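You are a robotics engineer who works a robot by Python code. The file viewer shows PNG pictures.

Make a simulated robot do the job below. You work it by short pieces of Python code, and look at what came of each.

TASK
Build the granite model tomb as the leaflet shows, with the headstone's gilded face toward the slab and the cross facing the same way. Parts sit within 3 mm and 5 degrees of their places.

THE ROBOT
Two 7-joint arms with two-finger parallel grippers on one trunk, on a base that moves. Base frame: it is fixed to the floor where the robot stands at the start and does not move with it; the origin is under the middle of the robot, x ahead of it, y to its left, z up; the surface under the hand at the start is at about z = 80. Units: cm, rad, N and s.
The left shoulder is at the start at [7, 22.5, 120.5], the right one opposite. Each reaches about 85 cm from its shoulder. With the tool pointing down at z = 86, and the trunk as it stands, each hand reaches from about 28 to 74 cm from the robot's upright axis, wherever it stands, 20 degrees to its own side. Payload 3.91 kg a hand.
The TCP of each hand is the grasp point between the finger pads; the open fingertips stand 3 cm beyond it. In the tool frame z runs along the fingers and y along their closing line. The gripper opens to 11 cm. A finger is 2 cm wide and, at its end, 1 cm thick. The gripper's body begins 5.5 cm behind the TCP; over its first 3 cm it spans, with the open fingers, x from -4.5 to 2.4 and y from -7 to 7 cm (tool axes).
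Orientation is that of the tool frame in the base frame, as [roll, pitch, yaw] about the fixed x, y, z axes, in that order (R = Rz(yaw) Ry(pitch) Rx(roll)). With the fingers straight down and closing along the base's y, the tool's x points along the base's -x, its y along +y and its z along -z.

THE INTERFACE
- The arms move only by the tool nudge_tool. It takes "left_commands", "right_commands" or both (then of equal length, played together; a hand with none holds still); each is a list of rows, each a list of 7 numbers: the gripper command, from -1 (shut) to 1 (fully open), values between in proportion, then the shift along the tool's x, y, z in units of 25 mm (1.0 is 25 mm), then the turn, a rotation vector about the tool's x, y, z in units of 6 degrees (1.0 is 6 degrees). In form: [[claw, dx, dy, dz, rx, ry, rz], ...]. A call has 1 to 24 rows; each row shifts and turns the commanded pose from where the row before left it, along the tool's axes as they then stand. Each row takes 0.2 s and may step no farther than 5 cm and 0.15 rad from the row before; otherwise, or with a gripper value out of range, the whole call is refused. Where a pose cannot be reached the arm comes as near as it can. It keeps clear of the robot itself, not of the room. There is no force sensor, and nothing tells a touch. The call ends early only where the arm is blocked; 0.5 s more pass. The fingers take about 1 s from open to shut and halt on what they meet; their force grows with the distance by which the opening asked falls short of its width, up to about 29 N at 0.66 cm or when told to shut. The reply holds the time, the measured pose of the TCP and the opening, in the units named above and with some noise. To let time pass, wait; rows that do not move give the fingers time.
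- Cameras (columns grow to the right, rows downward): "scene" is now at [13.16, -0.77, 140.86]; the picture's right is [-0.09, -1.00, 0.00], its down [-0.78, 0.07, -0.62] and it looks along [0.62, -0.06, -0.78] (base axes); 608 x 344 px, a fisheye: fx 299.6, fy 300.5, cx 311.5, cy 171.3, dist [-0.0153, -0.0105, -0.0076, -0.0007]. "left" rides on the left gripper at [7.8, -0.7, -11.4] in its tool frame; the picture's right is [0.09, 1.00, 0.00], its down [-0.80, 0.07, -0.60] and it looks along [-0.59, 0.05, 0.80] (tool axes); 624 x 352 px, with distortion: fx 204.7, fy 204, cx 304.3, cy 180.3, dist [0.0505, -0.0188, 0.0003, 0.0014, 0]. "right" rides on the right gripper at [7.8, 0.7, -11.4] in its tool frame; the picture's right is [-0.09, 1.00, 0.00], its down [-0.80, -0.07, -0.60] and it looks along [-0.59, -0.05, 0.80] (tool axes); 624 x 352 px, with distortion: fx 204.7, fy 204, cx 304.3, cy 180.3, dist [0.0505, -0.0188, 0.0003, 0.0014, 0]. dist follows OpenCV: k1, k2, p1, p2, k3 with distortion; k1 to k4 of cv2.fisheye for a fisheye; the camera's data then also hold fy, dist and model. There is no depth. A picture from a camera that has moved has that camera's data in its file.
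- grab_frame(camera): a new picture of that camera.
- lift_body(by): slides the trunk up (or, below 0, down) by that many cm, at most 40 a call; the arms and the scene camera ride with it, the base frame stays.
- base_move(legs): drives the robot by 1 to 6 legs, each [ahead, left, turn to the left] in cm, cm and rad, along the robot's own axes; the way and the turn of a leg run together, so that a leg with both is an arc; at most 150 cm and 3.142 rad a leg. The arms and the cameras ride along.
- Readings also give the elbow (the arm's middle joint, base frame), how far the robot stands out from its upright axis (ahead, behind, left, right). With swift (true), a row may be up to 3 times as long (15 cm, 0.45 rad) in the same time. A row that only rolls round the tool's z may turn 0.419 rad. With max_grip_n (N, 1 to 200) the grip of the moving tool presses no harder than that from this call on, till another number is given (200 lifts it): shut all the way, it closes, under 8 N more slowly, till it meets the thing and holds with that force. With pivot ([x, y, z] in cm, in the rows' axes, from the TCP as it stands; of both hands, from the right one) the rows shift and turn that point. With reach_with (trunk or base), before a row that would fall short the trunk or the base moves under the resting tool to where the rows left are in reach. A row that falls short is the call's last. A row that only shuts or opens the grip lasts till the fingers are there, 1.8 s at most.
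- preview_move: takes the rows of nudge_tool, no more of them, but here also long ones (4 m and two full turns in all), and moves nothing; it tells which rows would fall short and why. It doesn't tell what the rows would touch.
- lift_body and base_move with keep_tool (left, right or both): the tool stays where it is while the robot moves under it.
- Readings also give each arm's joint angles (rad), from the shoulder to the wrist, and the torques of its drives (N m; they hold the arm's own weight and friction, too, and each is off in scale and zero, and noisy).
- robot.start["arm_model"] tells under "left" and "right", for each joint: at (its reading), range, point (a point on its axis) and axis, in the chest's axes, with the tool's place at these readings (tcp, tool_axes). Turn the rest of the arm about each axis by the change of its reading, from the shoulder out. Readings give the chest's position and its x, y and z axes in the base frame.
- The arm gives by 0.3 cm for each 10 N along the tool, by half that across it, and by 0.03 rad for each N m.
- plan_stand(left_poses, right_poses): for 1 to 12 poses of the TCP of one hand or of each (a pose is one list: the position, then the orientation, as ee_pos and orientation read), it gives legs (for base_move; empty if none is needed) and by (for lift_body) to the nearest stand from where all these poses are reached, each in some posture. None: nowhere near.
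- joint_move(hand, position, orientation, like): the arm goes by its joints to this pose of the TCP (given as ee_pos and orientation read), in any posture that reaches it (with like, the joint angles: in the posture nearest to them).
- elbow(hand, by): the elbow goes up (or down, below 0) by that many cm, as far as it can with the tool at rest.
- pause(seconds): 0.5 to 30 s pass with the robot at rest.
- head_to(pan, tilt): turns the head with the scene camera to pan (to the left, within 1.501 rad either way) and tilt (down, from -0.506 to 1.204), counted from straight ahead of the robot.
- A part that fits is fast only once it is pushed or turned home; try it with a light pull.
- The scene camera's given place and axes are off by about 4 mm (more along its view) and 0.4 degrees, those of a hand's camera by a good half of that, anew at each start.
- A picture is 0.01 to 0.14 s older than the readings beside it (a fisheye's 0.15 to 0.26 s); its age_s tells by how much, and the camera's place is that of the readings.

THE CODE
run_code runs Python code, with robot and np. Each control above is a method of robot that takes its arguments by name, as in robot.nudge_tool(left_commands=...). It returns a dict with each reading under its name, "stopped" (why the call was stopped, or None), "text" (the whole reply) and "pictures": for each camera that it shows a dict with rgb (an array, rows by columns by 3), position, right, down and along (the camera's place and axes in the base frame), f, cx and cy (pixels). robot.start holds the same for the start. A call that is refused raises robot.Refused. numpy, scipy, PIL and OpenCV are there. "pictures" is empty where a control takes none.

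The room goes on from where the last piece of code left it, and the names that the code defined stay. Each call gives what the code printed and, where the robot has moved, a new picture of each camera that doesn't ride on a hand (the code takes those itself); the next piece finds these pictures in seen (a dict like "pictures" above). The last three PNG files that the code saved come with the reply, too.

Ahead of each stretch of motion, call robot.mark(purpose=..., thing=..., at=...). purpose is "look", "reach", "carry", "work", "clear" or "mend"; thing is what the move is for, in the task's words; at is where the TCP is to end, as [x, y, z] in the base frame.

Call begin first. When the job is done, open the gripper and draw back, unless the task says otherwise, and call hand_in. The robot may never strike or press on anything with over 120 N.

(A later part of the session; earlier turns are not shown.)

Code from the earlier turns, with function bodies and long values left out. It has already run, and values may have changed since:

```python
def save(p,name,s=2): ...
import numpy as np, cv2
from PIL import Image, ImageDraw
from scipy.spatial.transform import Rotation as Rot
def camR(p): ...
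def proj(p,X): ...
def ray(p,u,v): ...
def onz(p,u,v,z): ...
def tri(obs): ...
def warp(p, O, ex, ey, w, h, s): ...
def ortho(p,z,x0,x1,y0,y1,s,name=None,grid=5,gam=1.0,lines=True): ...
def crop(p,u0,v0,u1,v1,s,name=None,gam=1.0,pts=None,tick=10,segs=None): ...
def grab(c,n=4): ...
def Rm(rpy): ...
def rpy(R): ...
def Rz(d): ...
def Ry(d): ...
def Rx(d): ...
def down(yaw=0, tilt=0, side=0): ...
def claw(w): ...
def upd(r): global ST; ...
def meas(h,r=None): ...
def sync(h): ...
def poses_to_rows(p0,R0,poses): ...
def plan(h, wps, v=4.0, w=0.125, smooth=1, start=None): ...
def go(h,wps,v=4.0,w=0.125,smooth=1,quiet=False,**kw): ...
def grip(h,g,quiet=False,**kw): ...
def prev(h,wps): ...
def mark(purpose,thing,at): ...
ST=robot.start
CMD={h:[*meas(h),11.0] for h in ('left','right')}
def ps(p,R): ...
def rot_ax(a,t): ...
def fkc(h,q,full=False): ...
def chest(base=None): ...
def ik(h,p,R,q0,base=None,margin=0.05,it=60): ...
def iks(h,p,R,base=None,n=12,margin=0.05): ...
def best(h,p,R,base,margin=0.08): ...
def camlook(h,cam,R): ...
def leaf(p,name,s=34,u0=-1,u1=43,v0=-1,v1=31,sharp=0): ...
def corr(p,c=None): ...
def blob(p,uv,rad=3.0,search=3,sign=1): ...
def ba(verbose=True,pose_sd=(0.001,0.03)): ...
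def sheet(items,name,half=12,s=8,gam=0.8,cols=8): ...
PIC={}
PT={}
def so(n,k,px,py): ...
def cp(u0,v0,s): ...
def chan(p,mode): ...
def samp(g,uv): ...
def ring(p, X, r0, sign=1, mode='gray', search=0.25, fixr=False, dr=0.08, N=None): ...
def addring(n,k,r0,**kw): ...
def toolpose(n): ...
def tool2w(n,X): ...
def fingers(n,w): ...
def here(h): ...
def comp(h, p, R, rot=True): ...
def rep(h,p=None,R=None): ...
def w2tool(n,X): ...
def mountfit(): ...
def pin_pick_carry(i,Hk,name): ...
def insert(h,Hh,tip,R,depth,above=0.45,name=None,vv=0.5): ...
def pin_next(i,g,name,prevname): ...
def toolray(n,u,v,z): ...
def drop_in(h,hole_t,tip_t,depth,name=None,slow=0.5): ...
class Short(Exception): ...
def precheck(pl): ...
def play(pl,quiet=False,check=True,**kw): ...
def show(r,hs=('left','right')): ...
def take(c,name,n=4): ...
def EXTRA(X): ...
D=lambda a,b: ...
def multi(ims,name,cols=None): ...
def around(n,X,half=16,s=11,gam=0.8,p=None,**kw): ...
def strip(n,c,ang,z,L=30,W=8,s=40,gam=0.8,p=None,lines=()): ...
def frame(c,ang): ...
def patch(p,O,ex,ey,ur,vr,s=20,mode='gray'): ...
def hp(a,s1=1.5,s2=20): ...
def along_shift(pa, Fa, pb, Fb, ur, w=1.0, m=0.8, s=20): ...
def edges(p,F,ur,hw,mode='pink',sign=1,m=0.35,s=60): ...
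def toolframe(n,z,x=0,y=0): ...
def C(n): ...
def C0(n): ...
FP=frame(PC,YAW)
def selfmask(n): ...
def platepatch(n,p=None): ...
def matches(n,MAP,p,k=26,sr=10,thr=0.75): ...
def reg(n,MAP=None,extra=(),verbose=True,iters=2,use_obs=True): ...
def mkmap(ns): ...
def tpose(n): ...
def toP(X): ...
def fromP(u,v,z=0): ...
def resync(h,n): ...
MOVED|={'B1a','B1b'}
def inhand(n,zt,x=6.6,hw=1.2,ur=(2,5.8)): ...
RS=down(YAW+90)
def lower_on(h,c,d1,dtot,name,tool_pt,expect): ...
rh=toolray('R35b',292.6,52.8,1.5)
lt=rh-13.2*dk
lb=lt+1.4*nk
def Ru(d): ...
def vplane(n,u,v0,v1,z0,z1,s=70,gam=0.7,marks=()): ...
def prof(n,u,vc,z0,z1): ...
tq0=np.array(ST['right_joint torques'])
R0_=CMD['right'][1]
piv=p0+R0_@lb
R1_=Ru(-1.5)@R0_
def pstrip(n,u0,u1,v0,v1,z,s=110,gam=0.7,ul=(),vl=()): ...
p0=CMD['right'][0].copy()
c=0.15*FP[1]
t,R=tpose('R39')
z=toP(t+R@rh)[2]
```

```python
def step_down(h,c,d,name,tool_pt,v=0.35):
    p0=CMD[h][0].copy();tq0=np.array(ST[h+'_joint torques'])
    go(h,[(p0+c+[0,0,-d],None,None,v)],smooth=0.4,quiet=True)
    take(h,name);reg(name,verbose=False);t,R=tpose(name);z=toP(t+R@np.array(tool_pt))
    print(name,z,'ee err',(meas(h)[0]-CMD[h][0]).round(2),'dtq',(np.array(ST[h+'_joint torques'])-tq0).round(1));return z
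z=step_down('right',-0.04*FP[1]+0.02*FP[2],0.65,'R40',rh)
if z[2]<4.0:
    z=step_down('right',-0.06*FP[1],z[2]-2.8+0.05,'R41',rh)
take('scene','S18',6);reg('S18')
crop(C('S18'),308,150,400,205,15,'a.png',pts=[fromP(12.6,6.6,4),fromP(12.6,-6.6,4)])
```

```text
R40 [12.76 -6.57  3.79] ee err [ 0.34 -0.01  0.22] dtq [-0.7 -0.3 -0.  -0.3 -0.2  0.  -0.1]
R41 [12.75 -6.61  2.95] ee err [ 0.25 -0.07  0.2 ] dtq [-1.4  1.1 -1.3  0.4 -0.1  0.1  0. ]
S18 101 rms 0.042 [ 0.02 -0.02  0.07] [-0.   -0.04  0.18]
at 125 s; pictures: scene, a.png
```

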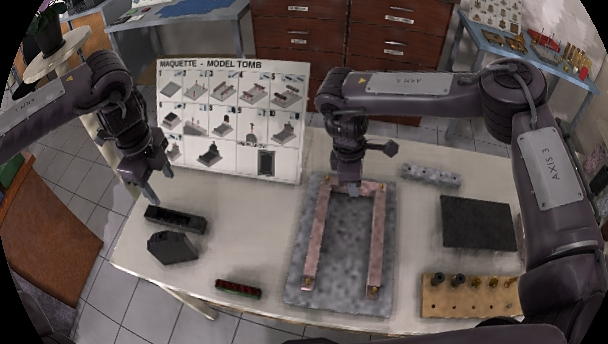

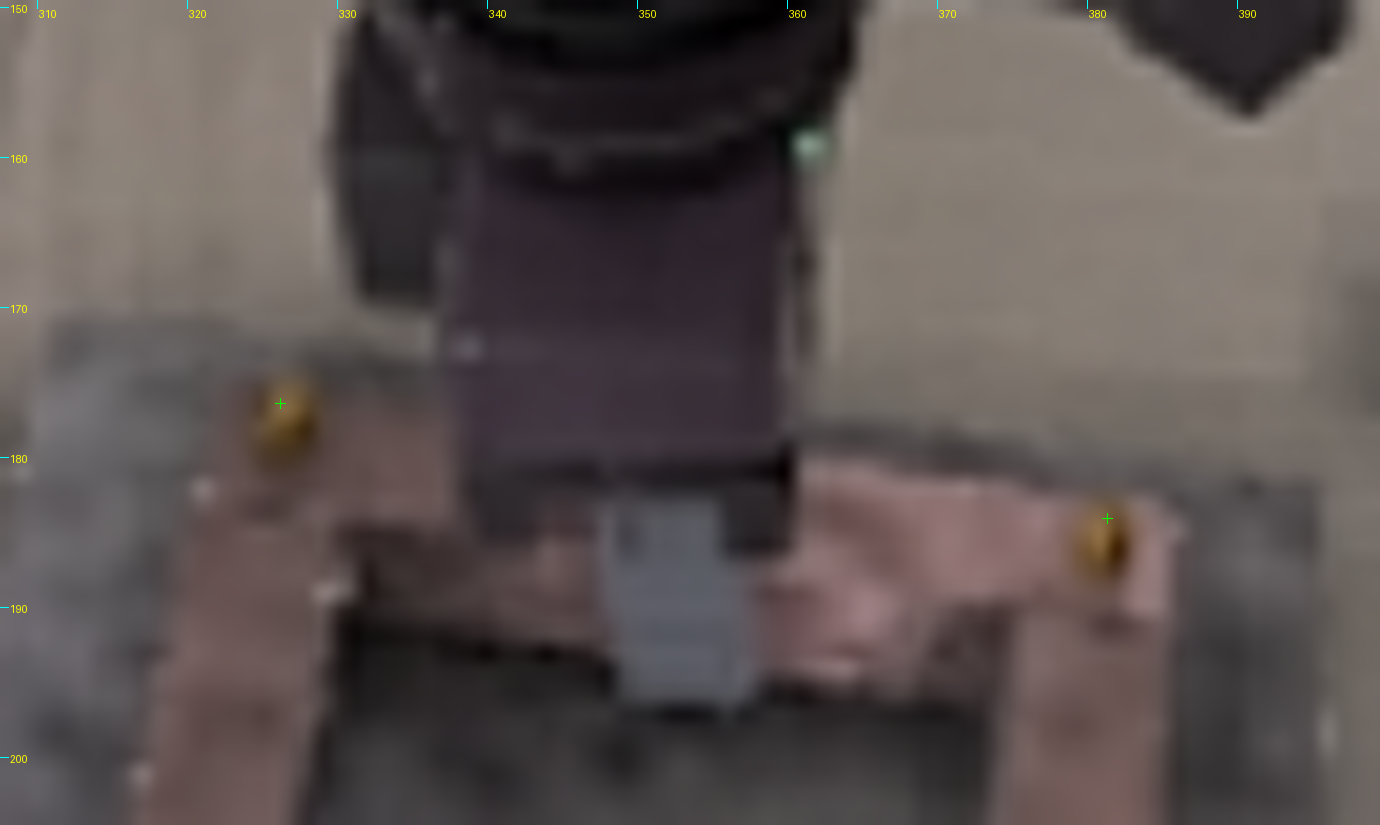

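```python
mark('clear','short kerb 1',CMD['right'][0]+[0,0,6])
grip('right',4.2,quiet=True);take('right','R42')
cB2=(PT['B2a']+PT['B2b'])/2;aB2=np.degrees(np.arctan2(*(PT['B2b']-PT['B2a'])[[1,0]]));print(cB2,aB2)
RB2=down(aB2);FB2=frame([cB2[0],cB2[1],82.84],aB2+180)
g=np.array([cB2[0],cB2[1],83.65]);mark('reach','short kerb 2',g)
p0=CMD['right'][0].copy();gc=g-np.array([0.1,0,0])
go('right',[(p0+[0,0.5,4],None,None,2.0),(p0+[0,-4,8],down(88)),(gc+[1,8,7],down(15),4.0),(gc+[0,0,5],RB2,None,2.5)])
take('right','R43');take('scene','S19',6);reg('S19');save(PIC['R43'],'a.png',2.4)
addring('R43','B2a',0.42)
multi([strip('R43',cB2,aB2+180,82.84,L=20,s=60,W=12,lines=(-1.2,1.2))],'c.png',cols=1)
print(edges(C('R43'),FB2,(-3,5),1.2,mode='gray'))
crop(C('S19'),270,160,410,325,7,'b.png',pts=[PT[k]+[0,0,4] for k in ('H1','H2','H3','H4')])
```

```text
[ 72.23318261 -53.11843898  82.82308959] 0.18974682460359152
Traceback (most recent call last):
  File "code72", line 8, in <module>
    go('right',[(p0+[0,0.5,4],None,None,2.0),(p0+[0,-4,8],down(88)),(gc+[1,8,7],down(15),4.0),(gc+[0,0,5],RB2,None,2.5)])
    ~~^^^^^^^^^^^^^^^^^^^^^^^^^^^^^^^^^^^^^^^^^^^^^^^^^^^^^^^^^^^^^^^^^^^^^^^^^^^^^^^^^^^^^^^^^^^^^^^^^^^^^^^^^^^^^^^^^^^
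Short: right hand would fall short: row 15, 16 (row 15: joint 5 at its end (1 is at the shoulder); short by 3.0 cm and 0.105 rad; another posture of the arm reaches the last pose; with reach_with the robot looks for a place from which the rows are in reach) (of 20)
at 126 s; pictures: scene
```

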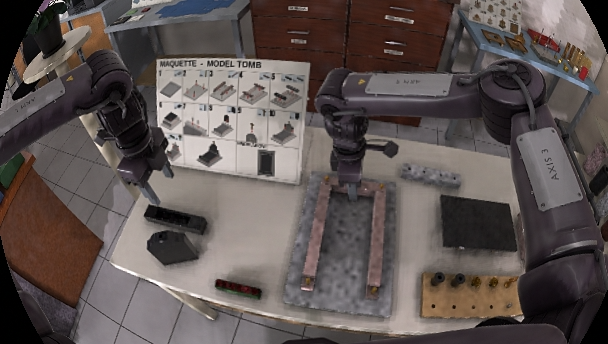

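```python
for nm,wp in [('low',[(p0+[0,0.5,4],None,None,2.0),(p0+[0,-4,5.5],down(88)),(gc+[3,10,5],down(20),4.0),(gc+[0,0,4.3],RB2,None,2.5)]),
              ('low2',[(p0+[0,0.5,4],None,None,2.0),(p0+[0,-4,5.5],down(88)),(gc+[6,12,4.3],down(25),4.0),(gc+[0,0,4.0],RB2,None,2.5)])]:
    pl=plan('right',wp);print(nm,precheck({'right':pl}))
    pl2=pl+plan('right',[(gc,RB2),(gc+[0,0,4.2],RB2),([71,-38,88.2],down(25)),([64,-18,91],down(65)),([53.9,-5,91],down(92)),([53.9,-5,85.3],down(92))],start=pl[-1]);print(nm,precheck({'right':pl2}))
```

```text
low None
low None
low2 None
low2 None
at 126 s; pictures: scene
```

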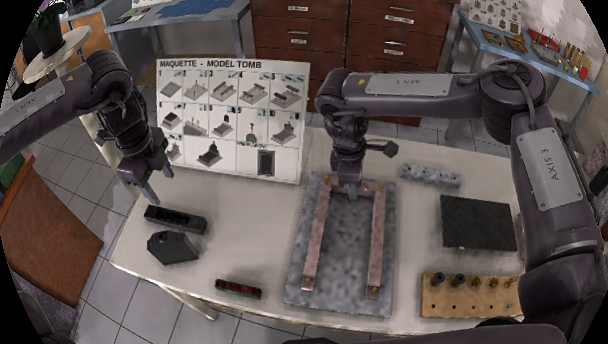

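```python
go('right',[(p0+[0,0.5,4],None,None,2.0),(p0+[0,-4,5.5],down(88)),(gc+[3,10,5],down(20),4.0),(gc+[0,0,4.3],RB2,None,2.5)])
take('right','R43');take('scene','S19',8);reg('S19');save(PIC['R43'],'a.png',2.4)
addring('R43','B2a',0.42)
multi([strip('R43',cB2,aB2+180,82.84,L=20,s=60,W=12,lines=(-1.2,1.2))],'c.png',cols=1)
print(edges(C('R43'),FB2,(-3,5),1.2,mode='gray'))
crop(C('S19'),270,160,410,325,7,'b.png',pts=[PT[k]+[0,0,4] for k in ('H1','H2','H3','H4')])
```

```text
t=130.7 chest [24.27, -6.16, 120.76]
 right p=[ 72.28 -53.12  87.96] err=[ 0.15 -0.    0.01] rerr=[-0.09  0.17  0.19] open=3.98 q=[1.91, 1.74, -2.04, 1.52, -1.43, -0.05, 1.67] tq=[5.0, -3.9, 8.2, 0.4, -0.2, -0.2, 0.1]
S19 115 rms 0.037 [ 0.03 -0.    0.07] [-0.01 -0.02  0.14]
R43 B2a d [-0.12  0.13  0.  ] r 0.38 q 7.4
{'mid': np.float64(-0.093), 'ang': np.float64(0.01), 'width': np.float64(2.393), 'taper': np.float64(0.0054), 'res': (np.float64(0.012), np.float64(0.006))}
at 131 s; pictures: scene, a.png, c.png, b.png
```

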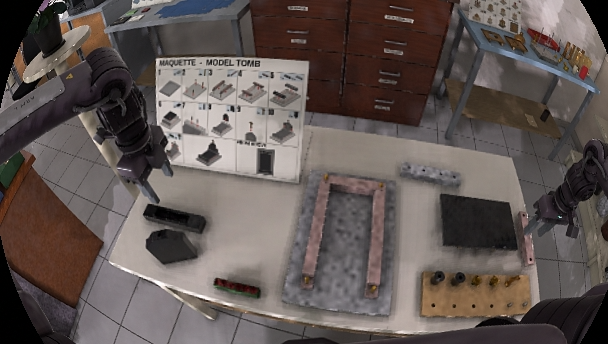

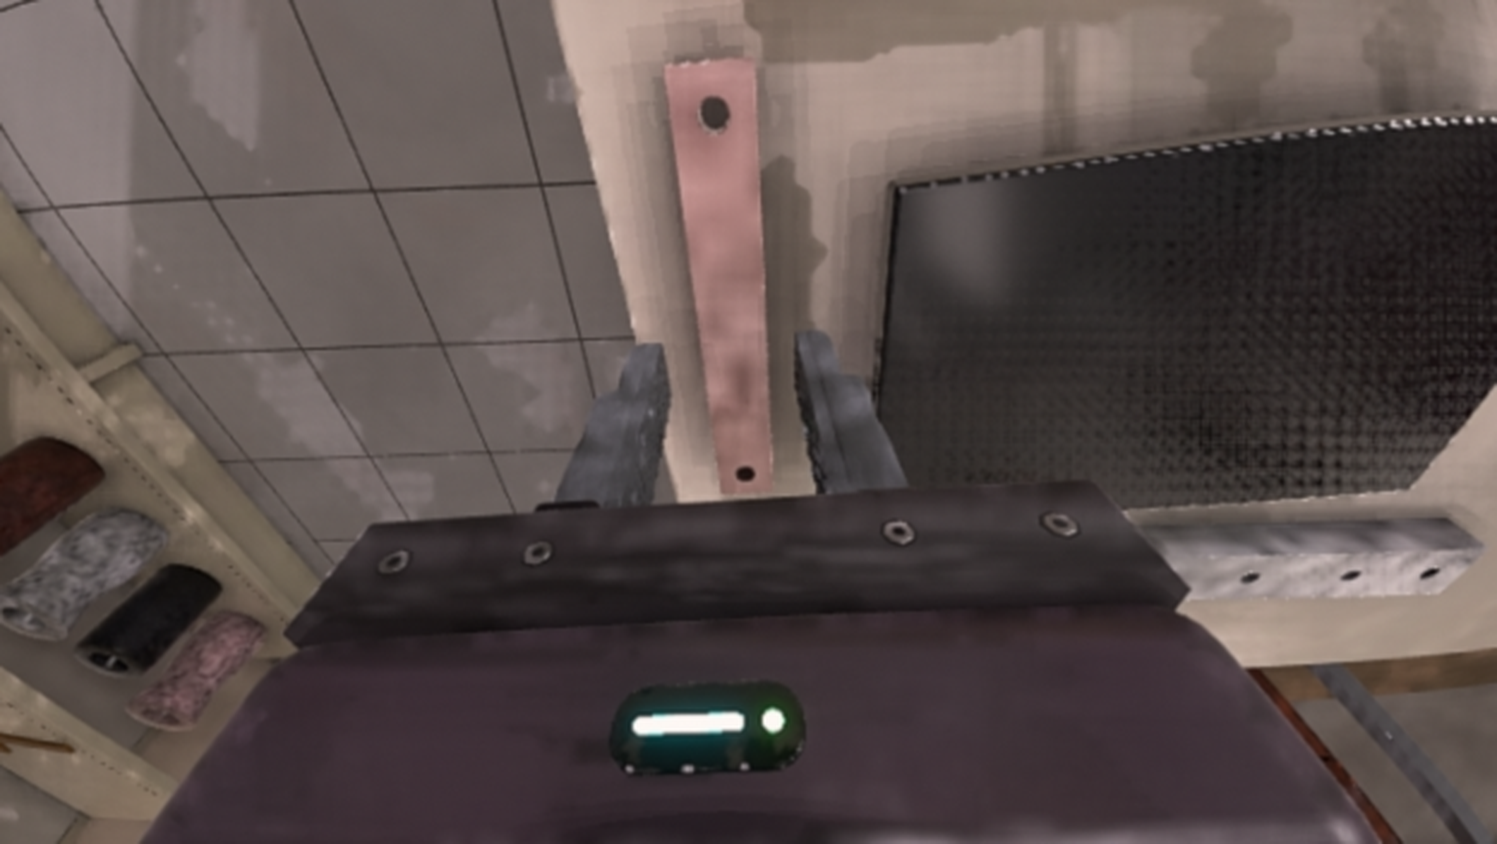

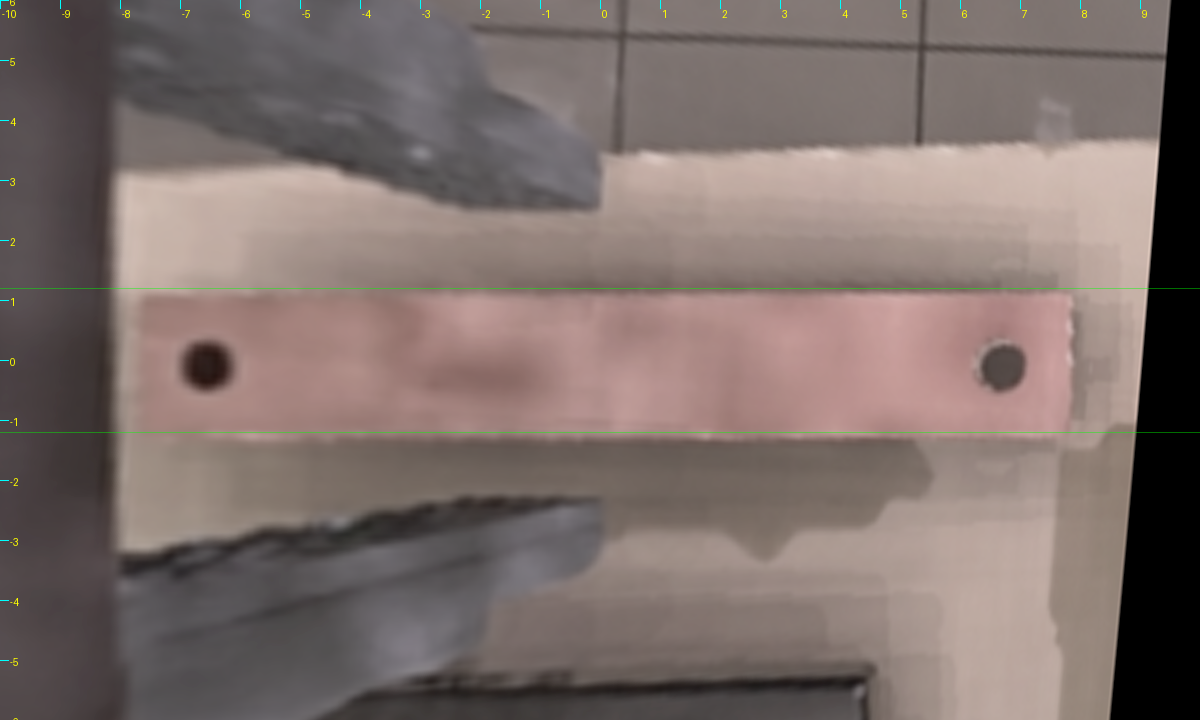

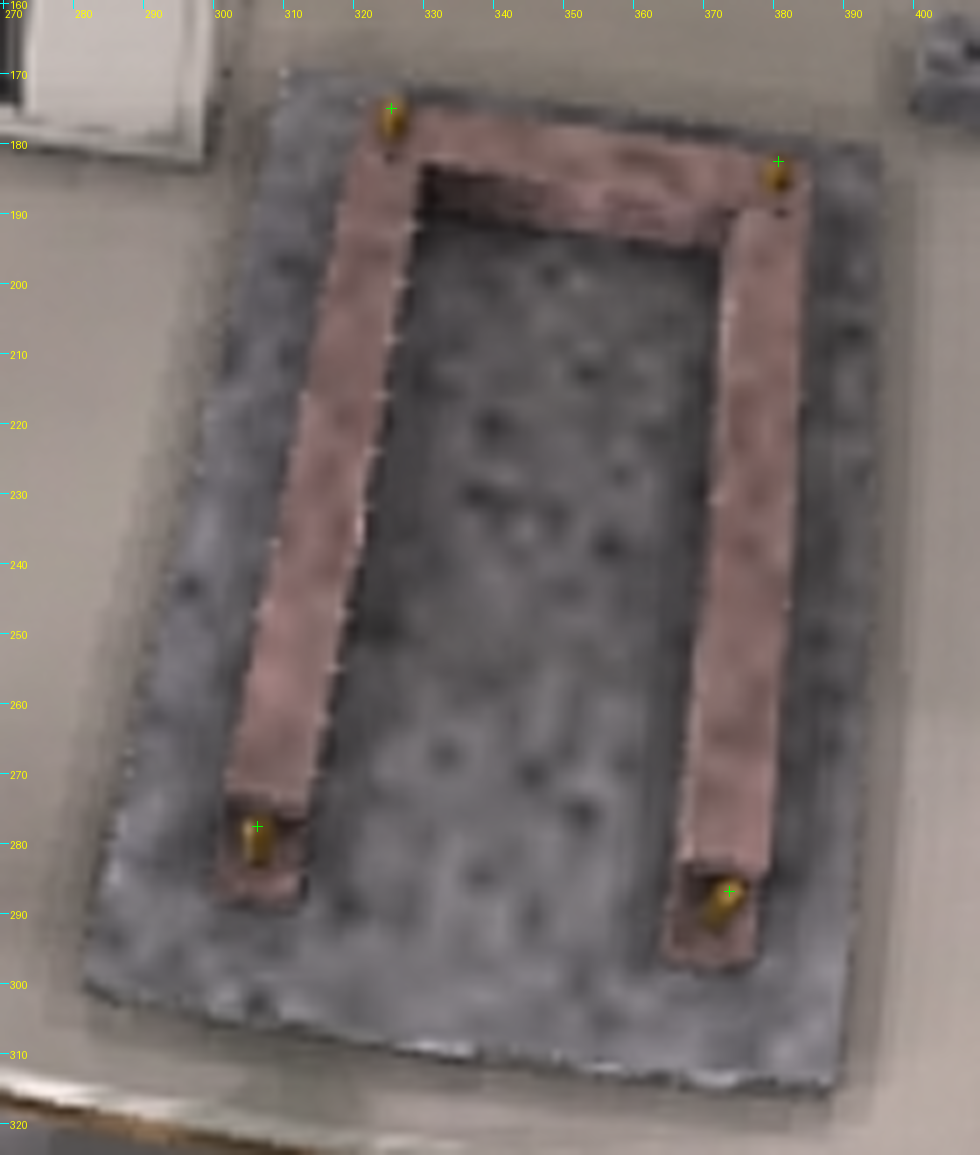

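```python
g=FB2[0]+0.06*FB2[1]-0.09*FB2[2];g[2]=83.65
p,R=comp('right',g,RB2)
go('right',[(p,R,4.0,1.5)],quiet=True)
grip('right',0);take('right','R44');MOVED|={'B2a','B2b'}
hB=inhand('R44',0.82)
mark('carry','short kerb 2',[53.95,-4.97,85.3])
p0=CMD['right'][0].copy()
go('right',[(p0+[0,0,2.0],None,None,1.0),(p0+[0,0.3,4.3],None,None,2.0),([71.5,-38,88.4],down(22)),([66,-18,91],down(62)),([61,-5.5,91.8],RS,None,3)],w=0.11)
take('right','R45');reg('R45');save(PIC['R45'],'a.png',2.4)
multi([around('R45',PT[k]+[0,0,3],half=22,s=15,pts=[PT[k]+[0,0,4]],tick=5) for k in ('H1','H2')],'b.png')
```

```text
t=132.8 chest [24.28, -6.16, 120.76]
 right p=[ 72.33 -53.06  83.92] err=[ 0.16 -0.01  0.25] rerr=[ 0.02 -0.04  0.16] open=2.36 q=[1.83, 1.7, -2.14, 1.5, -1.26, -0.01, 1.69] tq=[5.0, -2.9, 7.9, -0.1, -0.2, -0.0, 0.1]
R44 hole in tool [6.69 0.05 0.82] r 0.36 {'mid': np.float64(-0.002), 'ang': np.float64(-0.07), 'width': np.float64(2.382), 'taper': np.float64(0.0037), 'res': (np.float64(0.002), np.float64(0.001))}
t=137.9 chest [24.24, -5.76, 120.97]
 right p=[60.99 -5.5  91.93] err=[-0.01  0.    0.13] rerr=[-0.01  0.26  0.01] open=2.36 q=[1.84, 0.61, -1.95, 2.2, -1.26, 0.06, 1.83] tq=[12.9, 0.9, 7.3, -0.2, -0.2, -0.2, 0.1]
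R45 65 rms 0.033 [ 0.07 -0.05  0.02] [ 0.08 -0.06 -0.05]
at 138 s; pictures: scene, a.png, b.png
```

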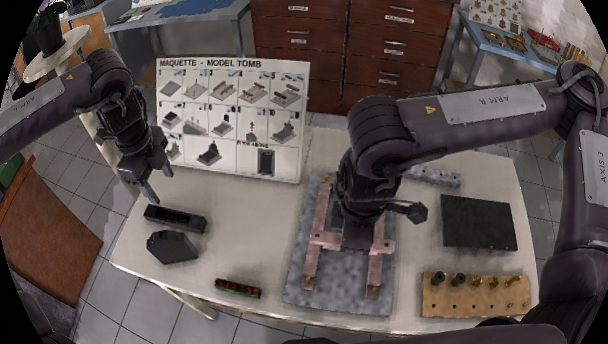

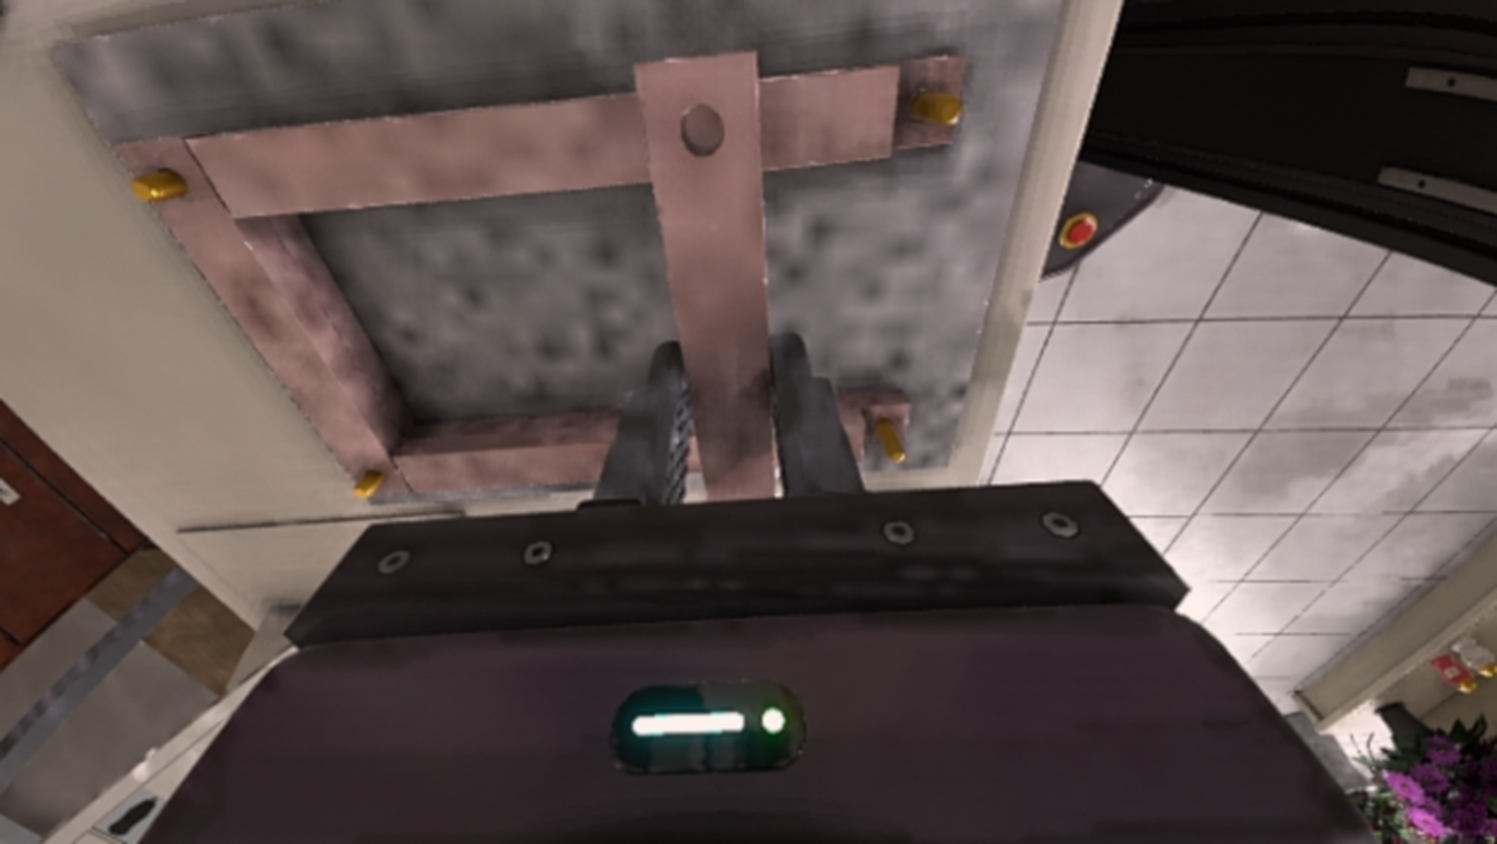

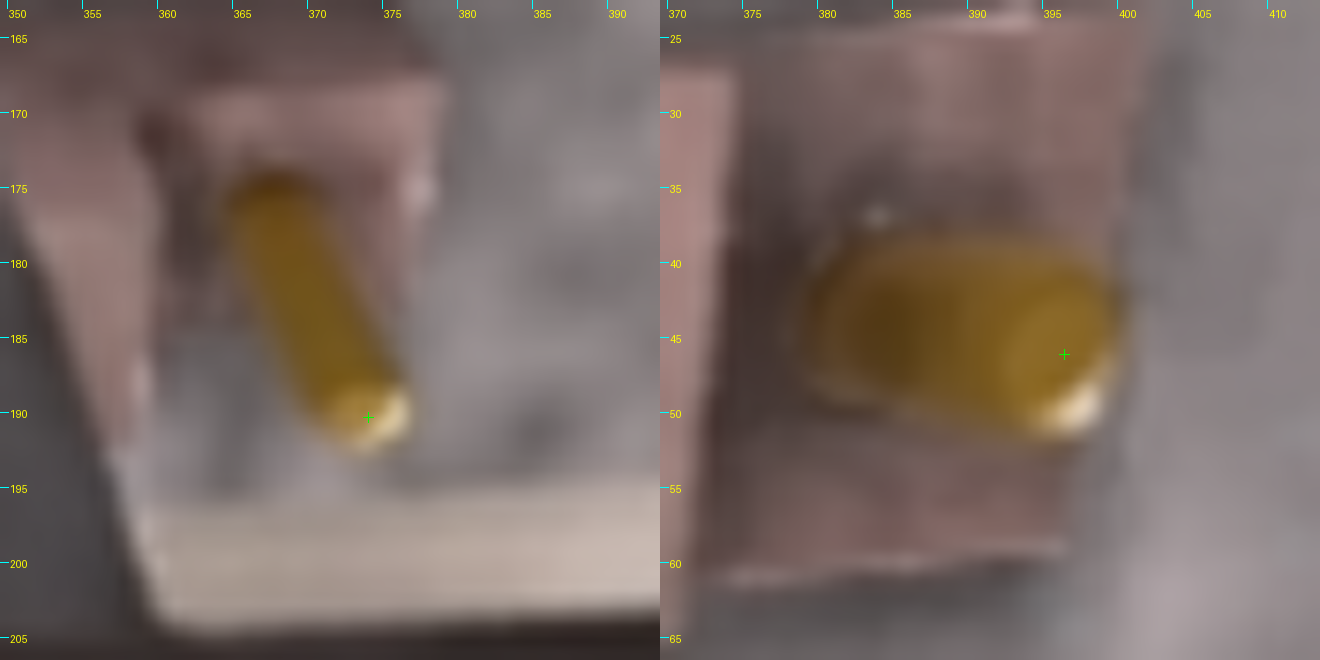

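```python
multi([pstrip('R45',-14.2,-10.2,4.4,8.4,2.8,s=90,ul=(-11.35,),vl=(5.4,7.8)),pstrip('R45',-14.2,-10.2,-8.4,-4.4,2.8,s=90,ul=(-11.35,),vl=(-5.4,-7.8)),
       pstrip('R45',-14.2,-10.2,4.4,8.4,1.4,s=90,ul=(-13.8,),vl=(5.4,7.8)),pstrip('R45',-14.2,-10.2,-8.4,-4.4,1.4,s=90,ul=(-13.8,),vl=(-5.4,-7.8)),
       pstrip('R45',10.6,14.6,4.6,8.6,4,s=90,ul=(12.6,),vl=(6.6,)),pstrip('R45',10.6,14.6,-8.6,-4.6,4,s=90,ul=(12.6,),vl=(-6.6,))],'b.png',cols=4)
def holefit(n,zt,x=6.6):
    return inhand(n,zt,x)
t,R=toolpose('R45');o=ring(C0('R45'),t+R@np.array([6.6,0,0.82]),0.42,N=R.T[:2]);print(w2tool('R45',o[1]),o[2])
def tstrip(n,z,x0=3,x1=9,w=2,s=110,xl=(),yl=()):
    O,ex,ey=toolframe(n,z);im=warp(C0(n),O+ex*x0+ey*w,ex,-ey,x1-x0,2*w,s);im=Image.fromarray((255*(im/255.)**0.7).astype(np.uint8));D=ImageDraw.Draw(im,'RGBA')
    for x in xl:D.line([((x-x0)*s,0),((x-x0)*s,im.height)],fill=(0,255,0,140))
    for y in yl:D.line([(0,(w-y)*s),(im.width,(w-y)*s)],fill=(0,255,0,140))
    return im
multi([tstrip(n,0.82,xl=(6.6,7.8),yl=(-1.2,0,1.2)) for n in ('R44','R45')],'a.png')
```

```text
[6.56455823e+00 2.66466824e-03 8.20000000e-01] 0.46086227909058597
at 138 s; pictures: b.png, a.png
```

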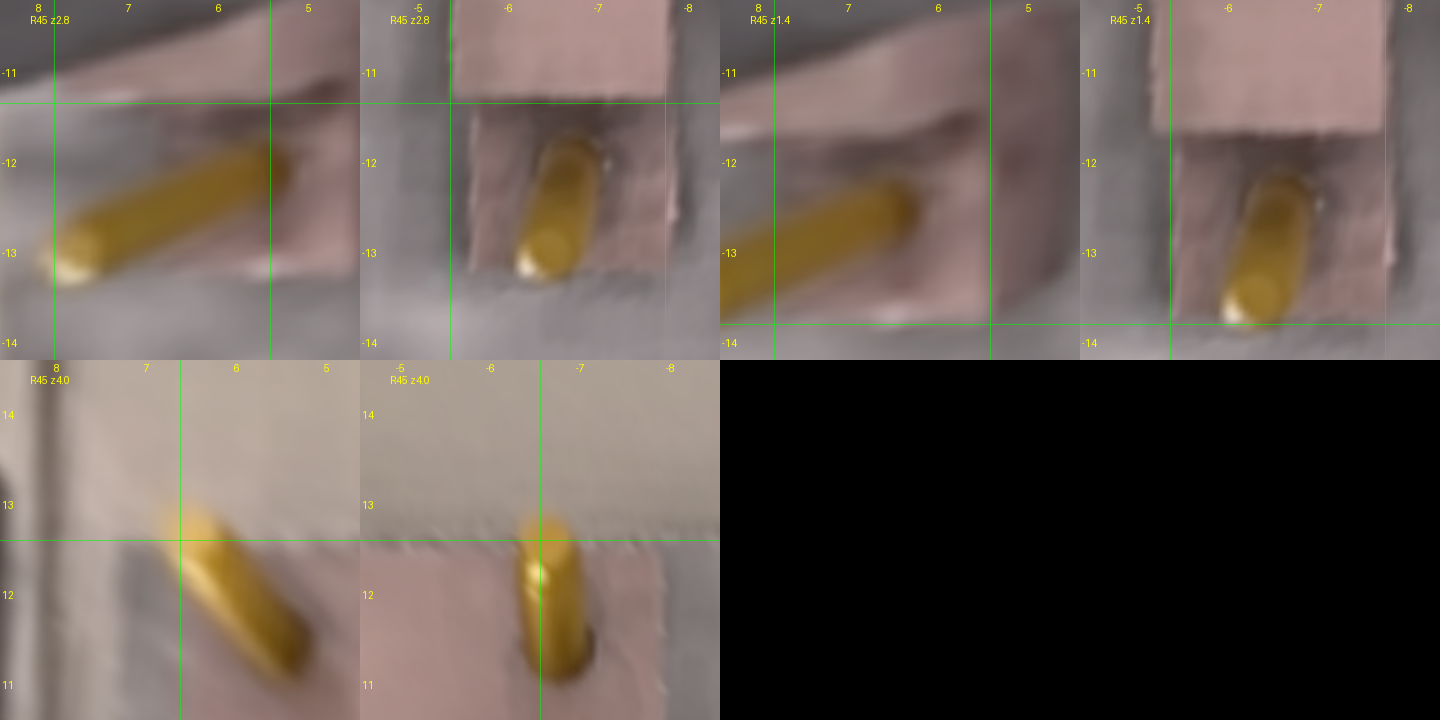

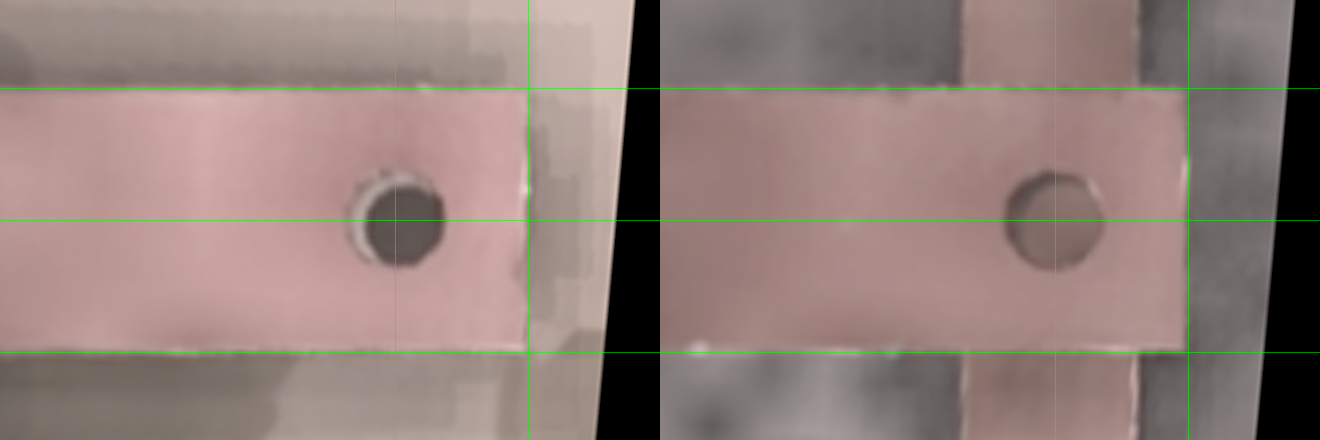

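```python
hB=np.array([6.58,0,0.82])
tgt=fromP(-12.62,0,6.9)-RS@np.array([hB[0]-6.6,0,0])
t,R=tpose('R45');b=t-CMD['right'][0];Eb=R@CMD['right'][1].T;print(b,Rot.from_matrix(Eb).as_rotvec(degrees=True))
Eb=Rot.from_rotvec(Rot.from_matrix(Eb).as_rotvec()*0.7).as_matrix()
go('right',[(tgt-b+[0.5,0,2.2],Eb.T@RS,None,2.5),(tgt-b,None,None,0.9)])
take('right','R46');reg('R46');t,R=tpose('R46')
for x in (0,-13.2): print(toP(t+R@(hB+[x,0,0])))
z=toP(t+R@hB)[2]
multi([pstrip('R46',-14.2,-10.2,-8.4,-4.4,z,s=110,ul=(-12.6,),vl=(-6.6,)),pstrip('R46',-14.2,-10.2,-8.4,-4.4,4,s=110,ul=(-12.6,),vl=(-6.6,)),pstrip('R46',-14.2,-10.2,-8.4,-4.4,2.8,s=110,ul=(-11.28,),vl=(-5.42,-7.82))],'b.png')
```

```text
[0.02145373 0.08420356 0.10015366] [-0.00126889  0.34136979  0.07450907]
t=139.8 chest [24.24, -5.69, 120.58]
 right p=[53.9  -5.27 88.62] err=[-0.   -0.19  0.15] rerr=[-0.05 -0.03  0.12] open=2.36 q=[1.76, 0.48, -1.97, 2.33, -1.23, -0.1, 2.08] tq=[11.6, 0.9, 6.9, 0.3, -0.1, -0.2, 0.1]
R46 69 rms 0.053 [-0.13  0.04  0.13] [0.01 0.1  0.01]
[-12.71  -6.75   6.03]
[-12.71   6.45   6.06]
at 140 s; pictures: scene, b.png
```

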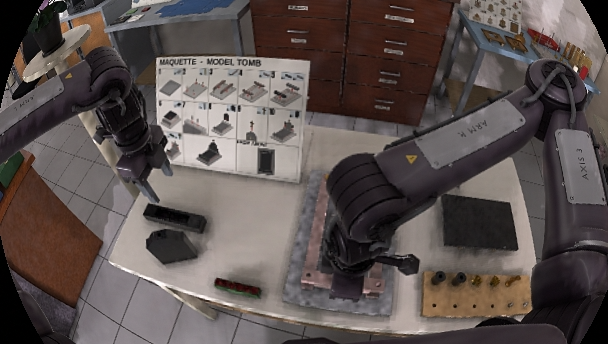

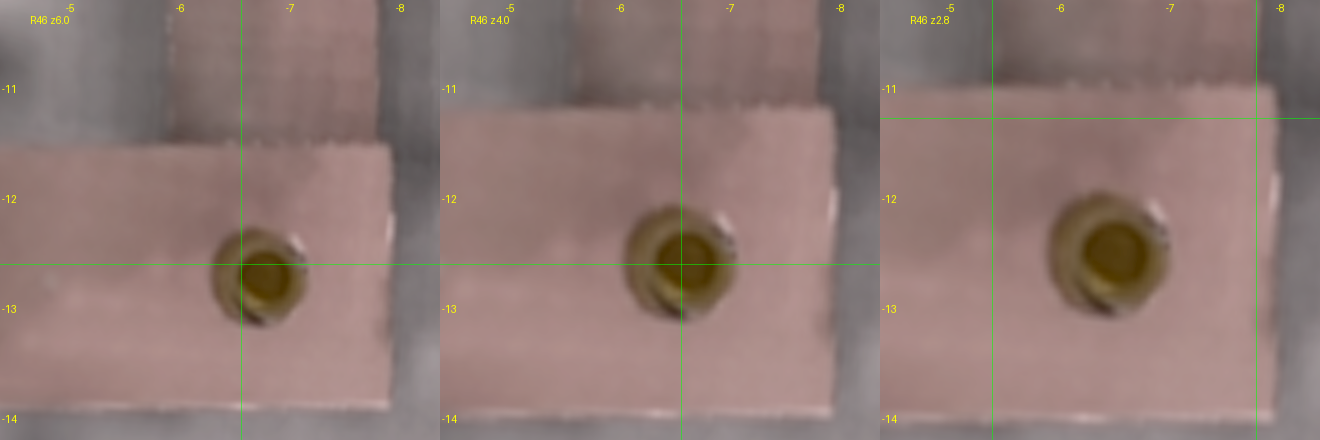

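```python
def engage(h,c,pre,d,name,tool_pt):
    p0=CMD[h][0].copy();tq0=np.array(ST[h+'_joint torques']);R0_=meas(h)[1]
    go(h,[(p0+c+[0,0,-pre],None,None,0.25),(p0+c+[0,0,-d],None,None,0.4)],smooth=0.4,quiet=True)
    take(h,name);reg(name,verbose=False);t,R=tpose(name);z=toP(t+R@np.array(tool_pt))
    dq=np.array(ST[h+'_joint torques'])-tq0
    print(name,z,'ee err',(meas(h)[0]-CMD[h][0]).round(2),'dtq',dq.round(1),'drot',Rot.from_matrix(meas(h)[1]@R0_.T).as_rotvec(degrees=True).round(2));return z,dq
z,dq=engage('right',0.12*FP[1]+0.12*FP[2],0.25,1.25,'R47',hB)
print(edges(C0('R47'),toolframe('R47',0.82),(2,5.8),1.2,mode='gray'))
multi([tstrip(n,0.82,xl=(6.6,7.8),yl=(-1.2,0,1.2)) for n in ('R46','R47')],'a.png')
```

```text
R47 [-12.48  -6.62   4.83] ee err [ 0.07 -0.21  0.05] dtq [ 0.1  0.2 -0.1  0.5 -0.   0.   0. ] drot [ 0.11  0.12 -0.11]
{'mid': np.float64(0.217), 'ang': np.float64(-2.71), 'width': np.float64(2.013), 'taper': np.float64(0.082), 'res': (np.float64(0.054), np.float64(0.0))}
at 141 s; pictures: scene, a.png
```

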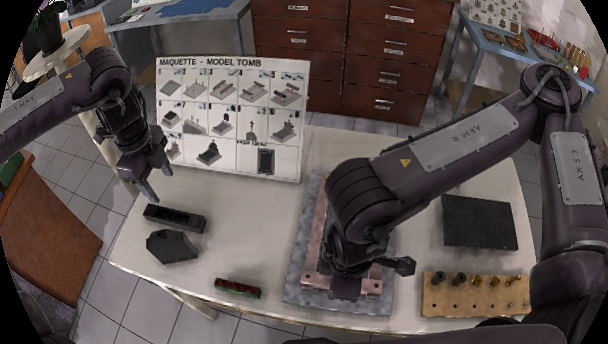

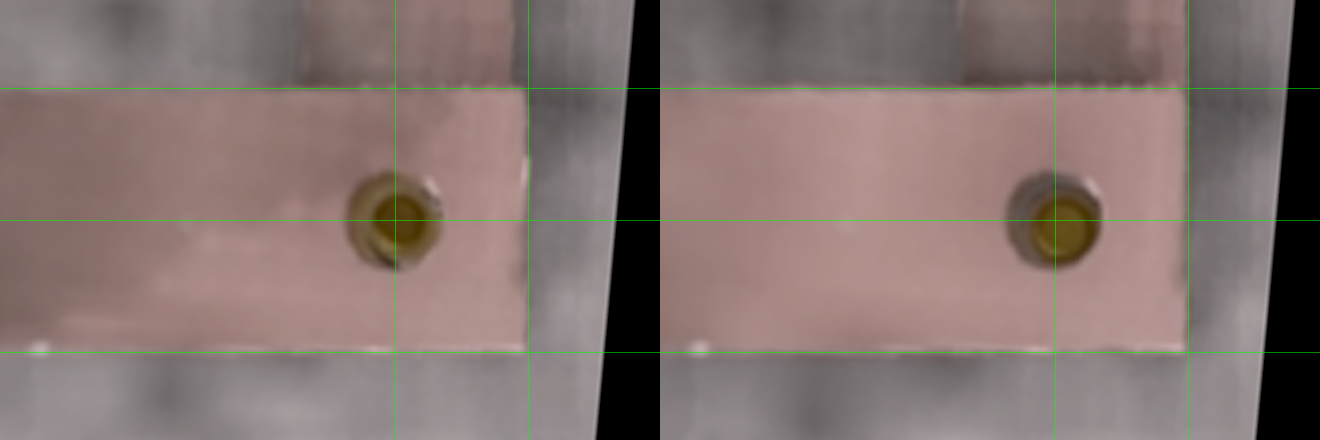

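```python
z,dq=engage('right',-0.11*FP[1],0.3,1.1,'R48',hB)
if z[2]<3.95 and abs(dq).max()<2:
    z=step_down('right',np.zeros(3),z[2]-2.8+0.08,'R49',hB)
take('scene','S20',6);reg('S20')
crop(C('S20'),270,250,410,325,9,'b.png',pts=[PT[k]+[0,0,4] for k in ('H1','H2')])
```

```text
R48 [-12.59  -6.61   3.68] ee err [ 0.16 -0.    0.08] dtq [-0.2  0.2 -0.3  0.1  0.  -0.  -0. ] drot [-0.11 -0.    0.11]
R49 [-12.63  -6.59   2.87] ee err [ 0.15 -0.16  0.22] dtq [-1.7 -1.1 -0.7  0.4  0.1  0.4  0.2]
S20 no matches
at 144 s; pictures: scene, b.png
```

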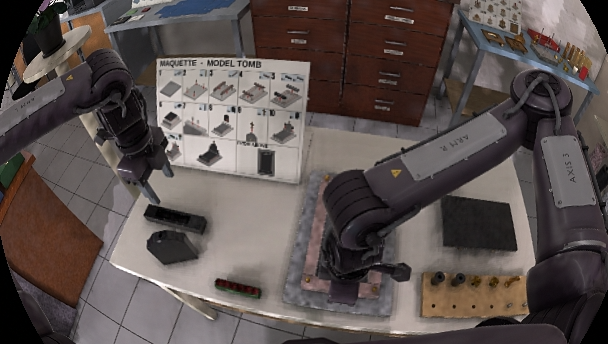

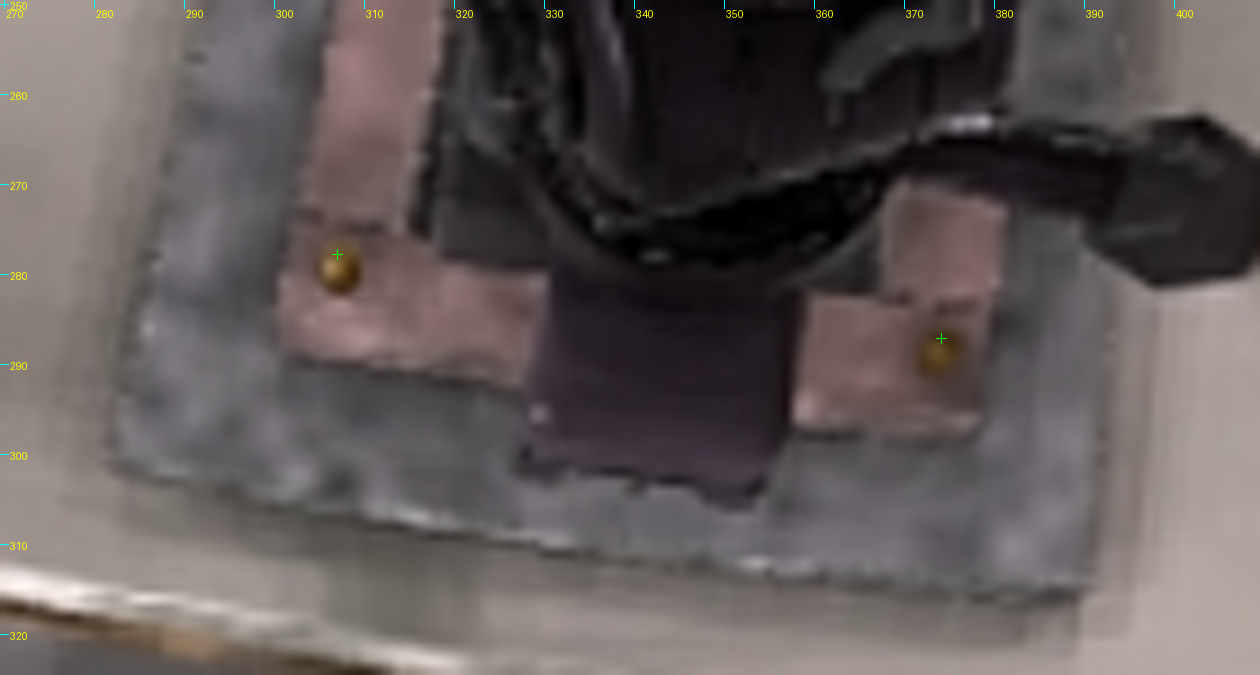

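```python
take('left','L10',8)
cT=np.array([61.3,36.2,0]);
multi([strip(n,cT,91.8,82.24,L=22,W=6,s=60,gam=0.45,lines=(-1.6,1.6)) for n in ('L3','L8','L10','R0')],'a.png',cols=1)
cG=(PT['G1']+PT['G4'])/2;aG=np.degrees(np.arctan2(*(PT['G1']-PT['G4'])[[1,0]]));print(cG,aG)
multi([strip(n,cG,aG+180,82.24,L=22,W=6,s=60,gam=0.8,lines=(-1.6,1.6)) for n in ('R26','R21')],'b.png',cols=1)
```

```text
[ 88.51207885 -24.99176998  82.22369866] 88.08025275784695
at 144 s; pictures: a.png, b.png
```

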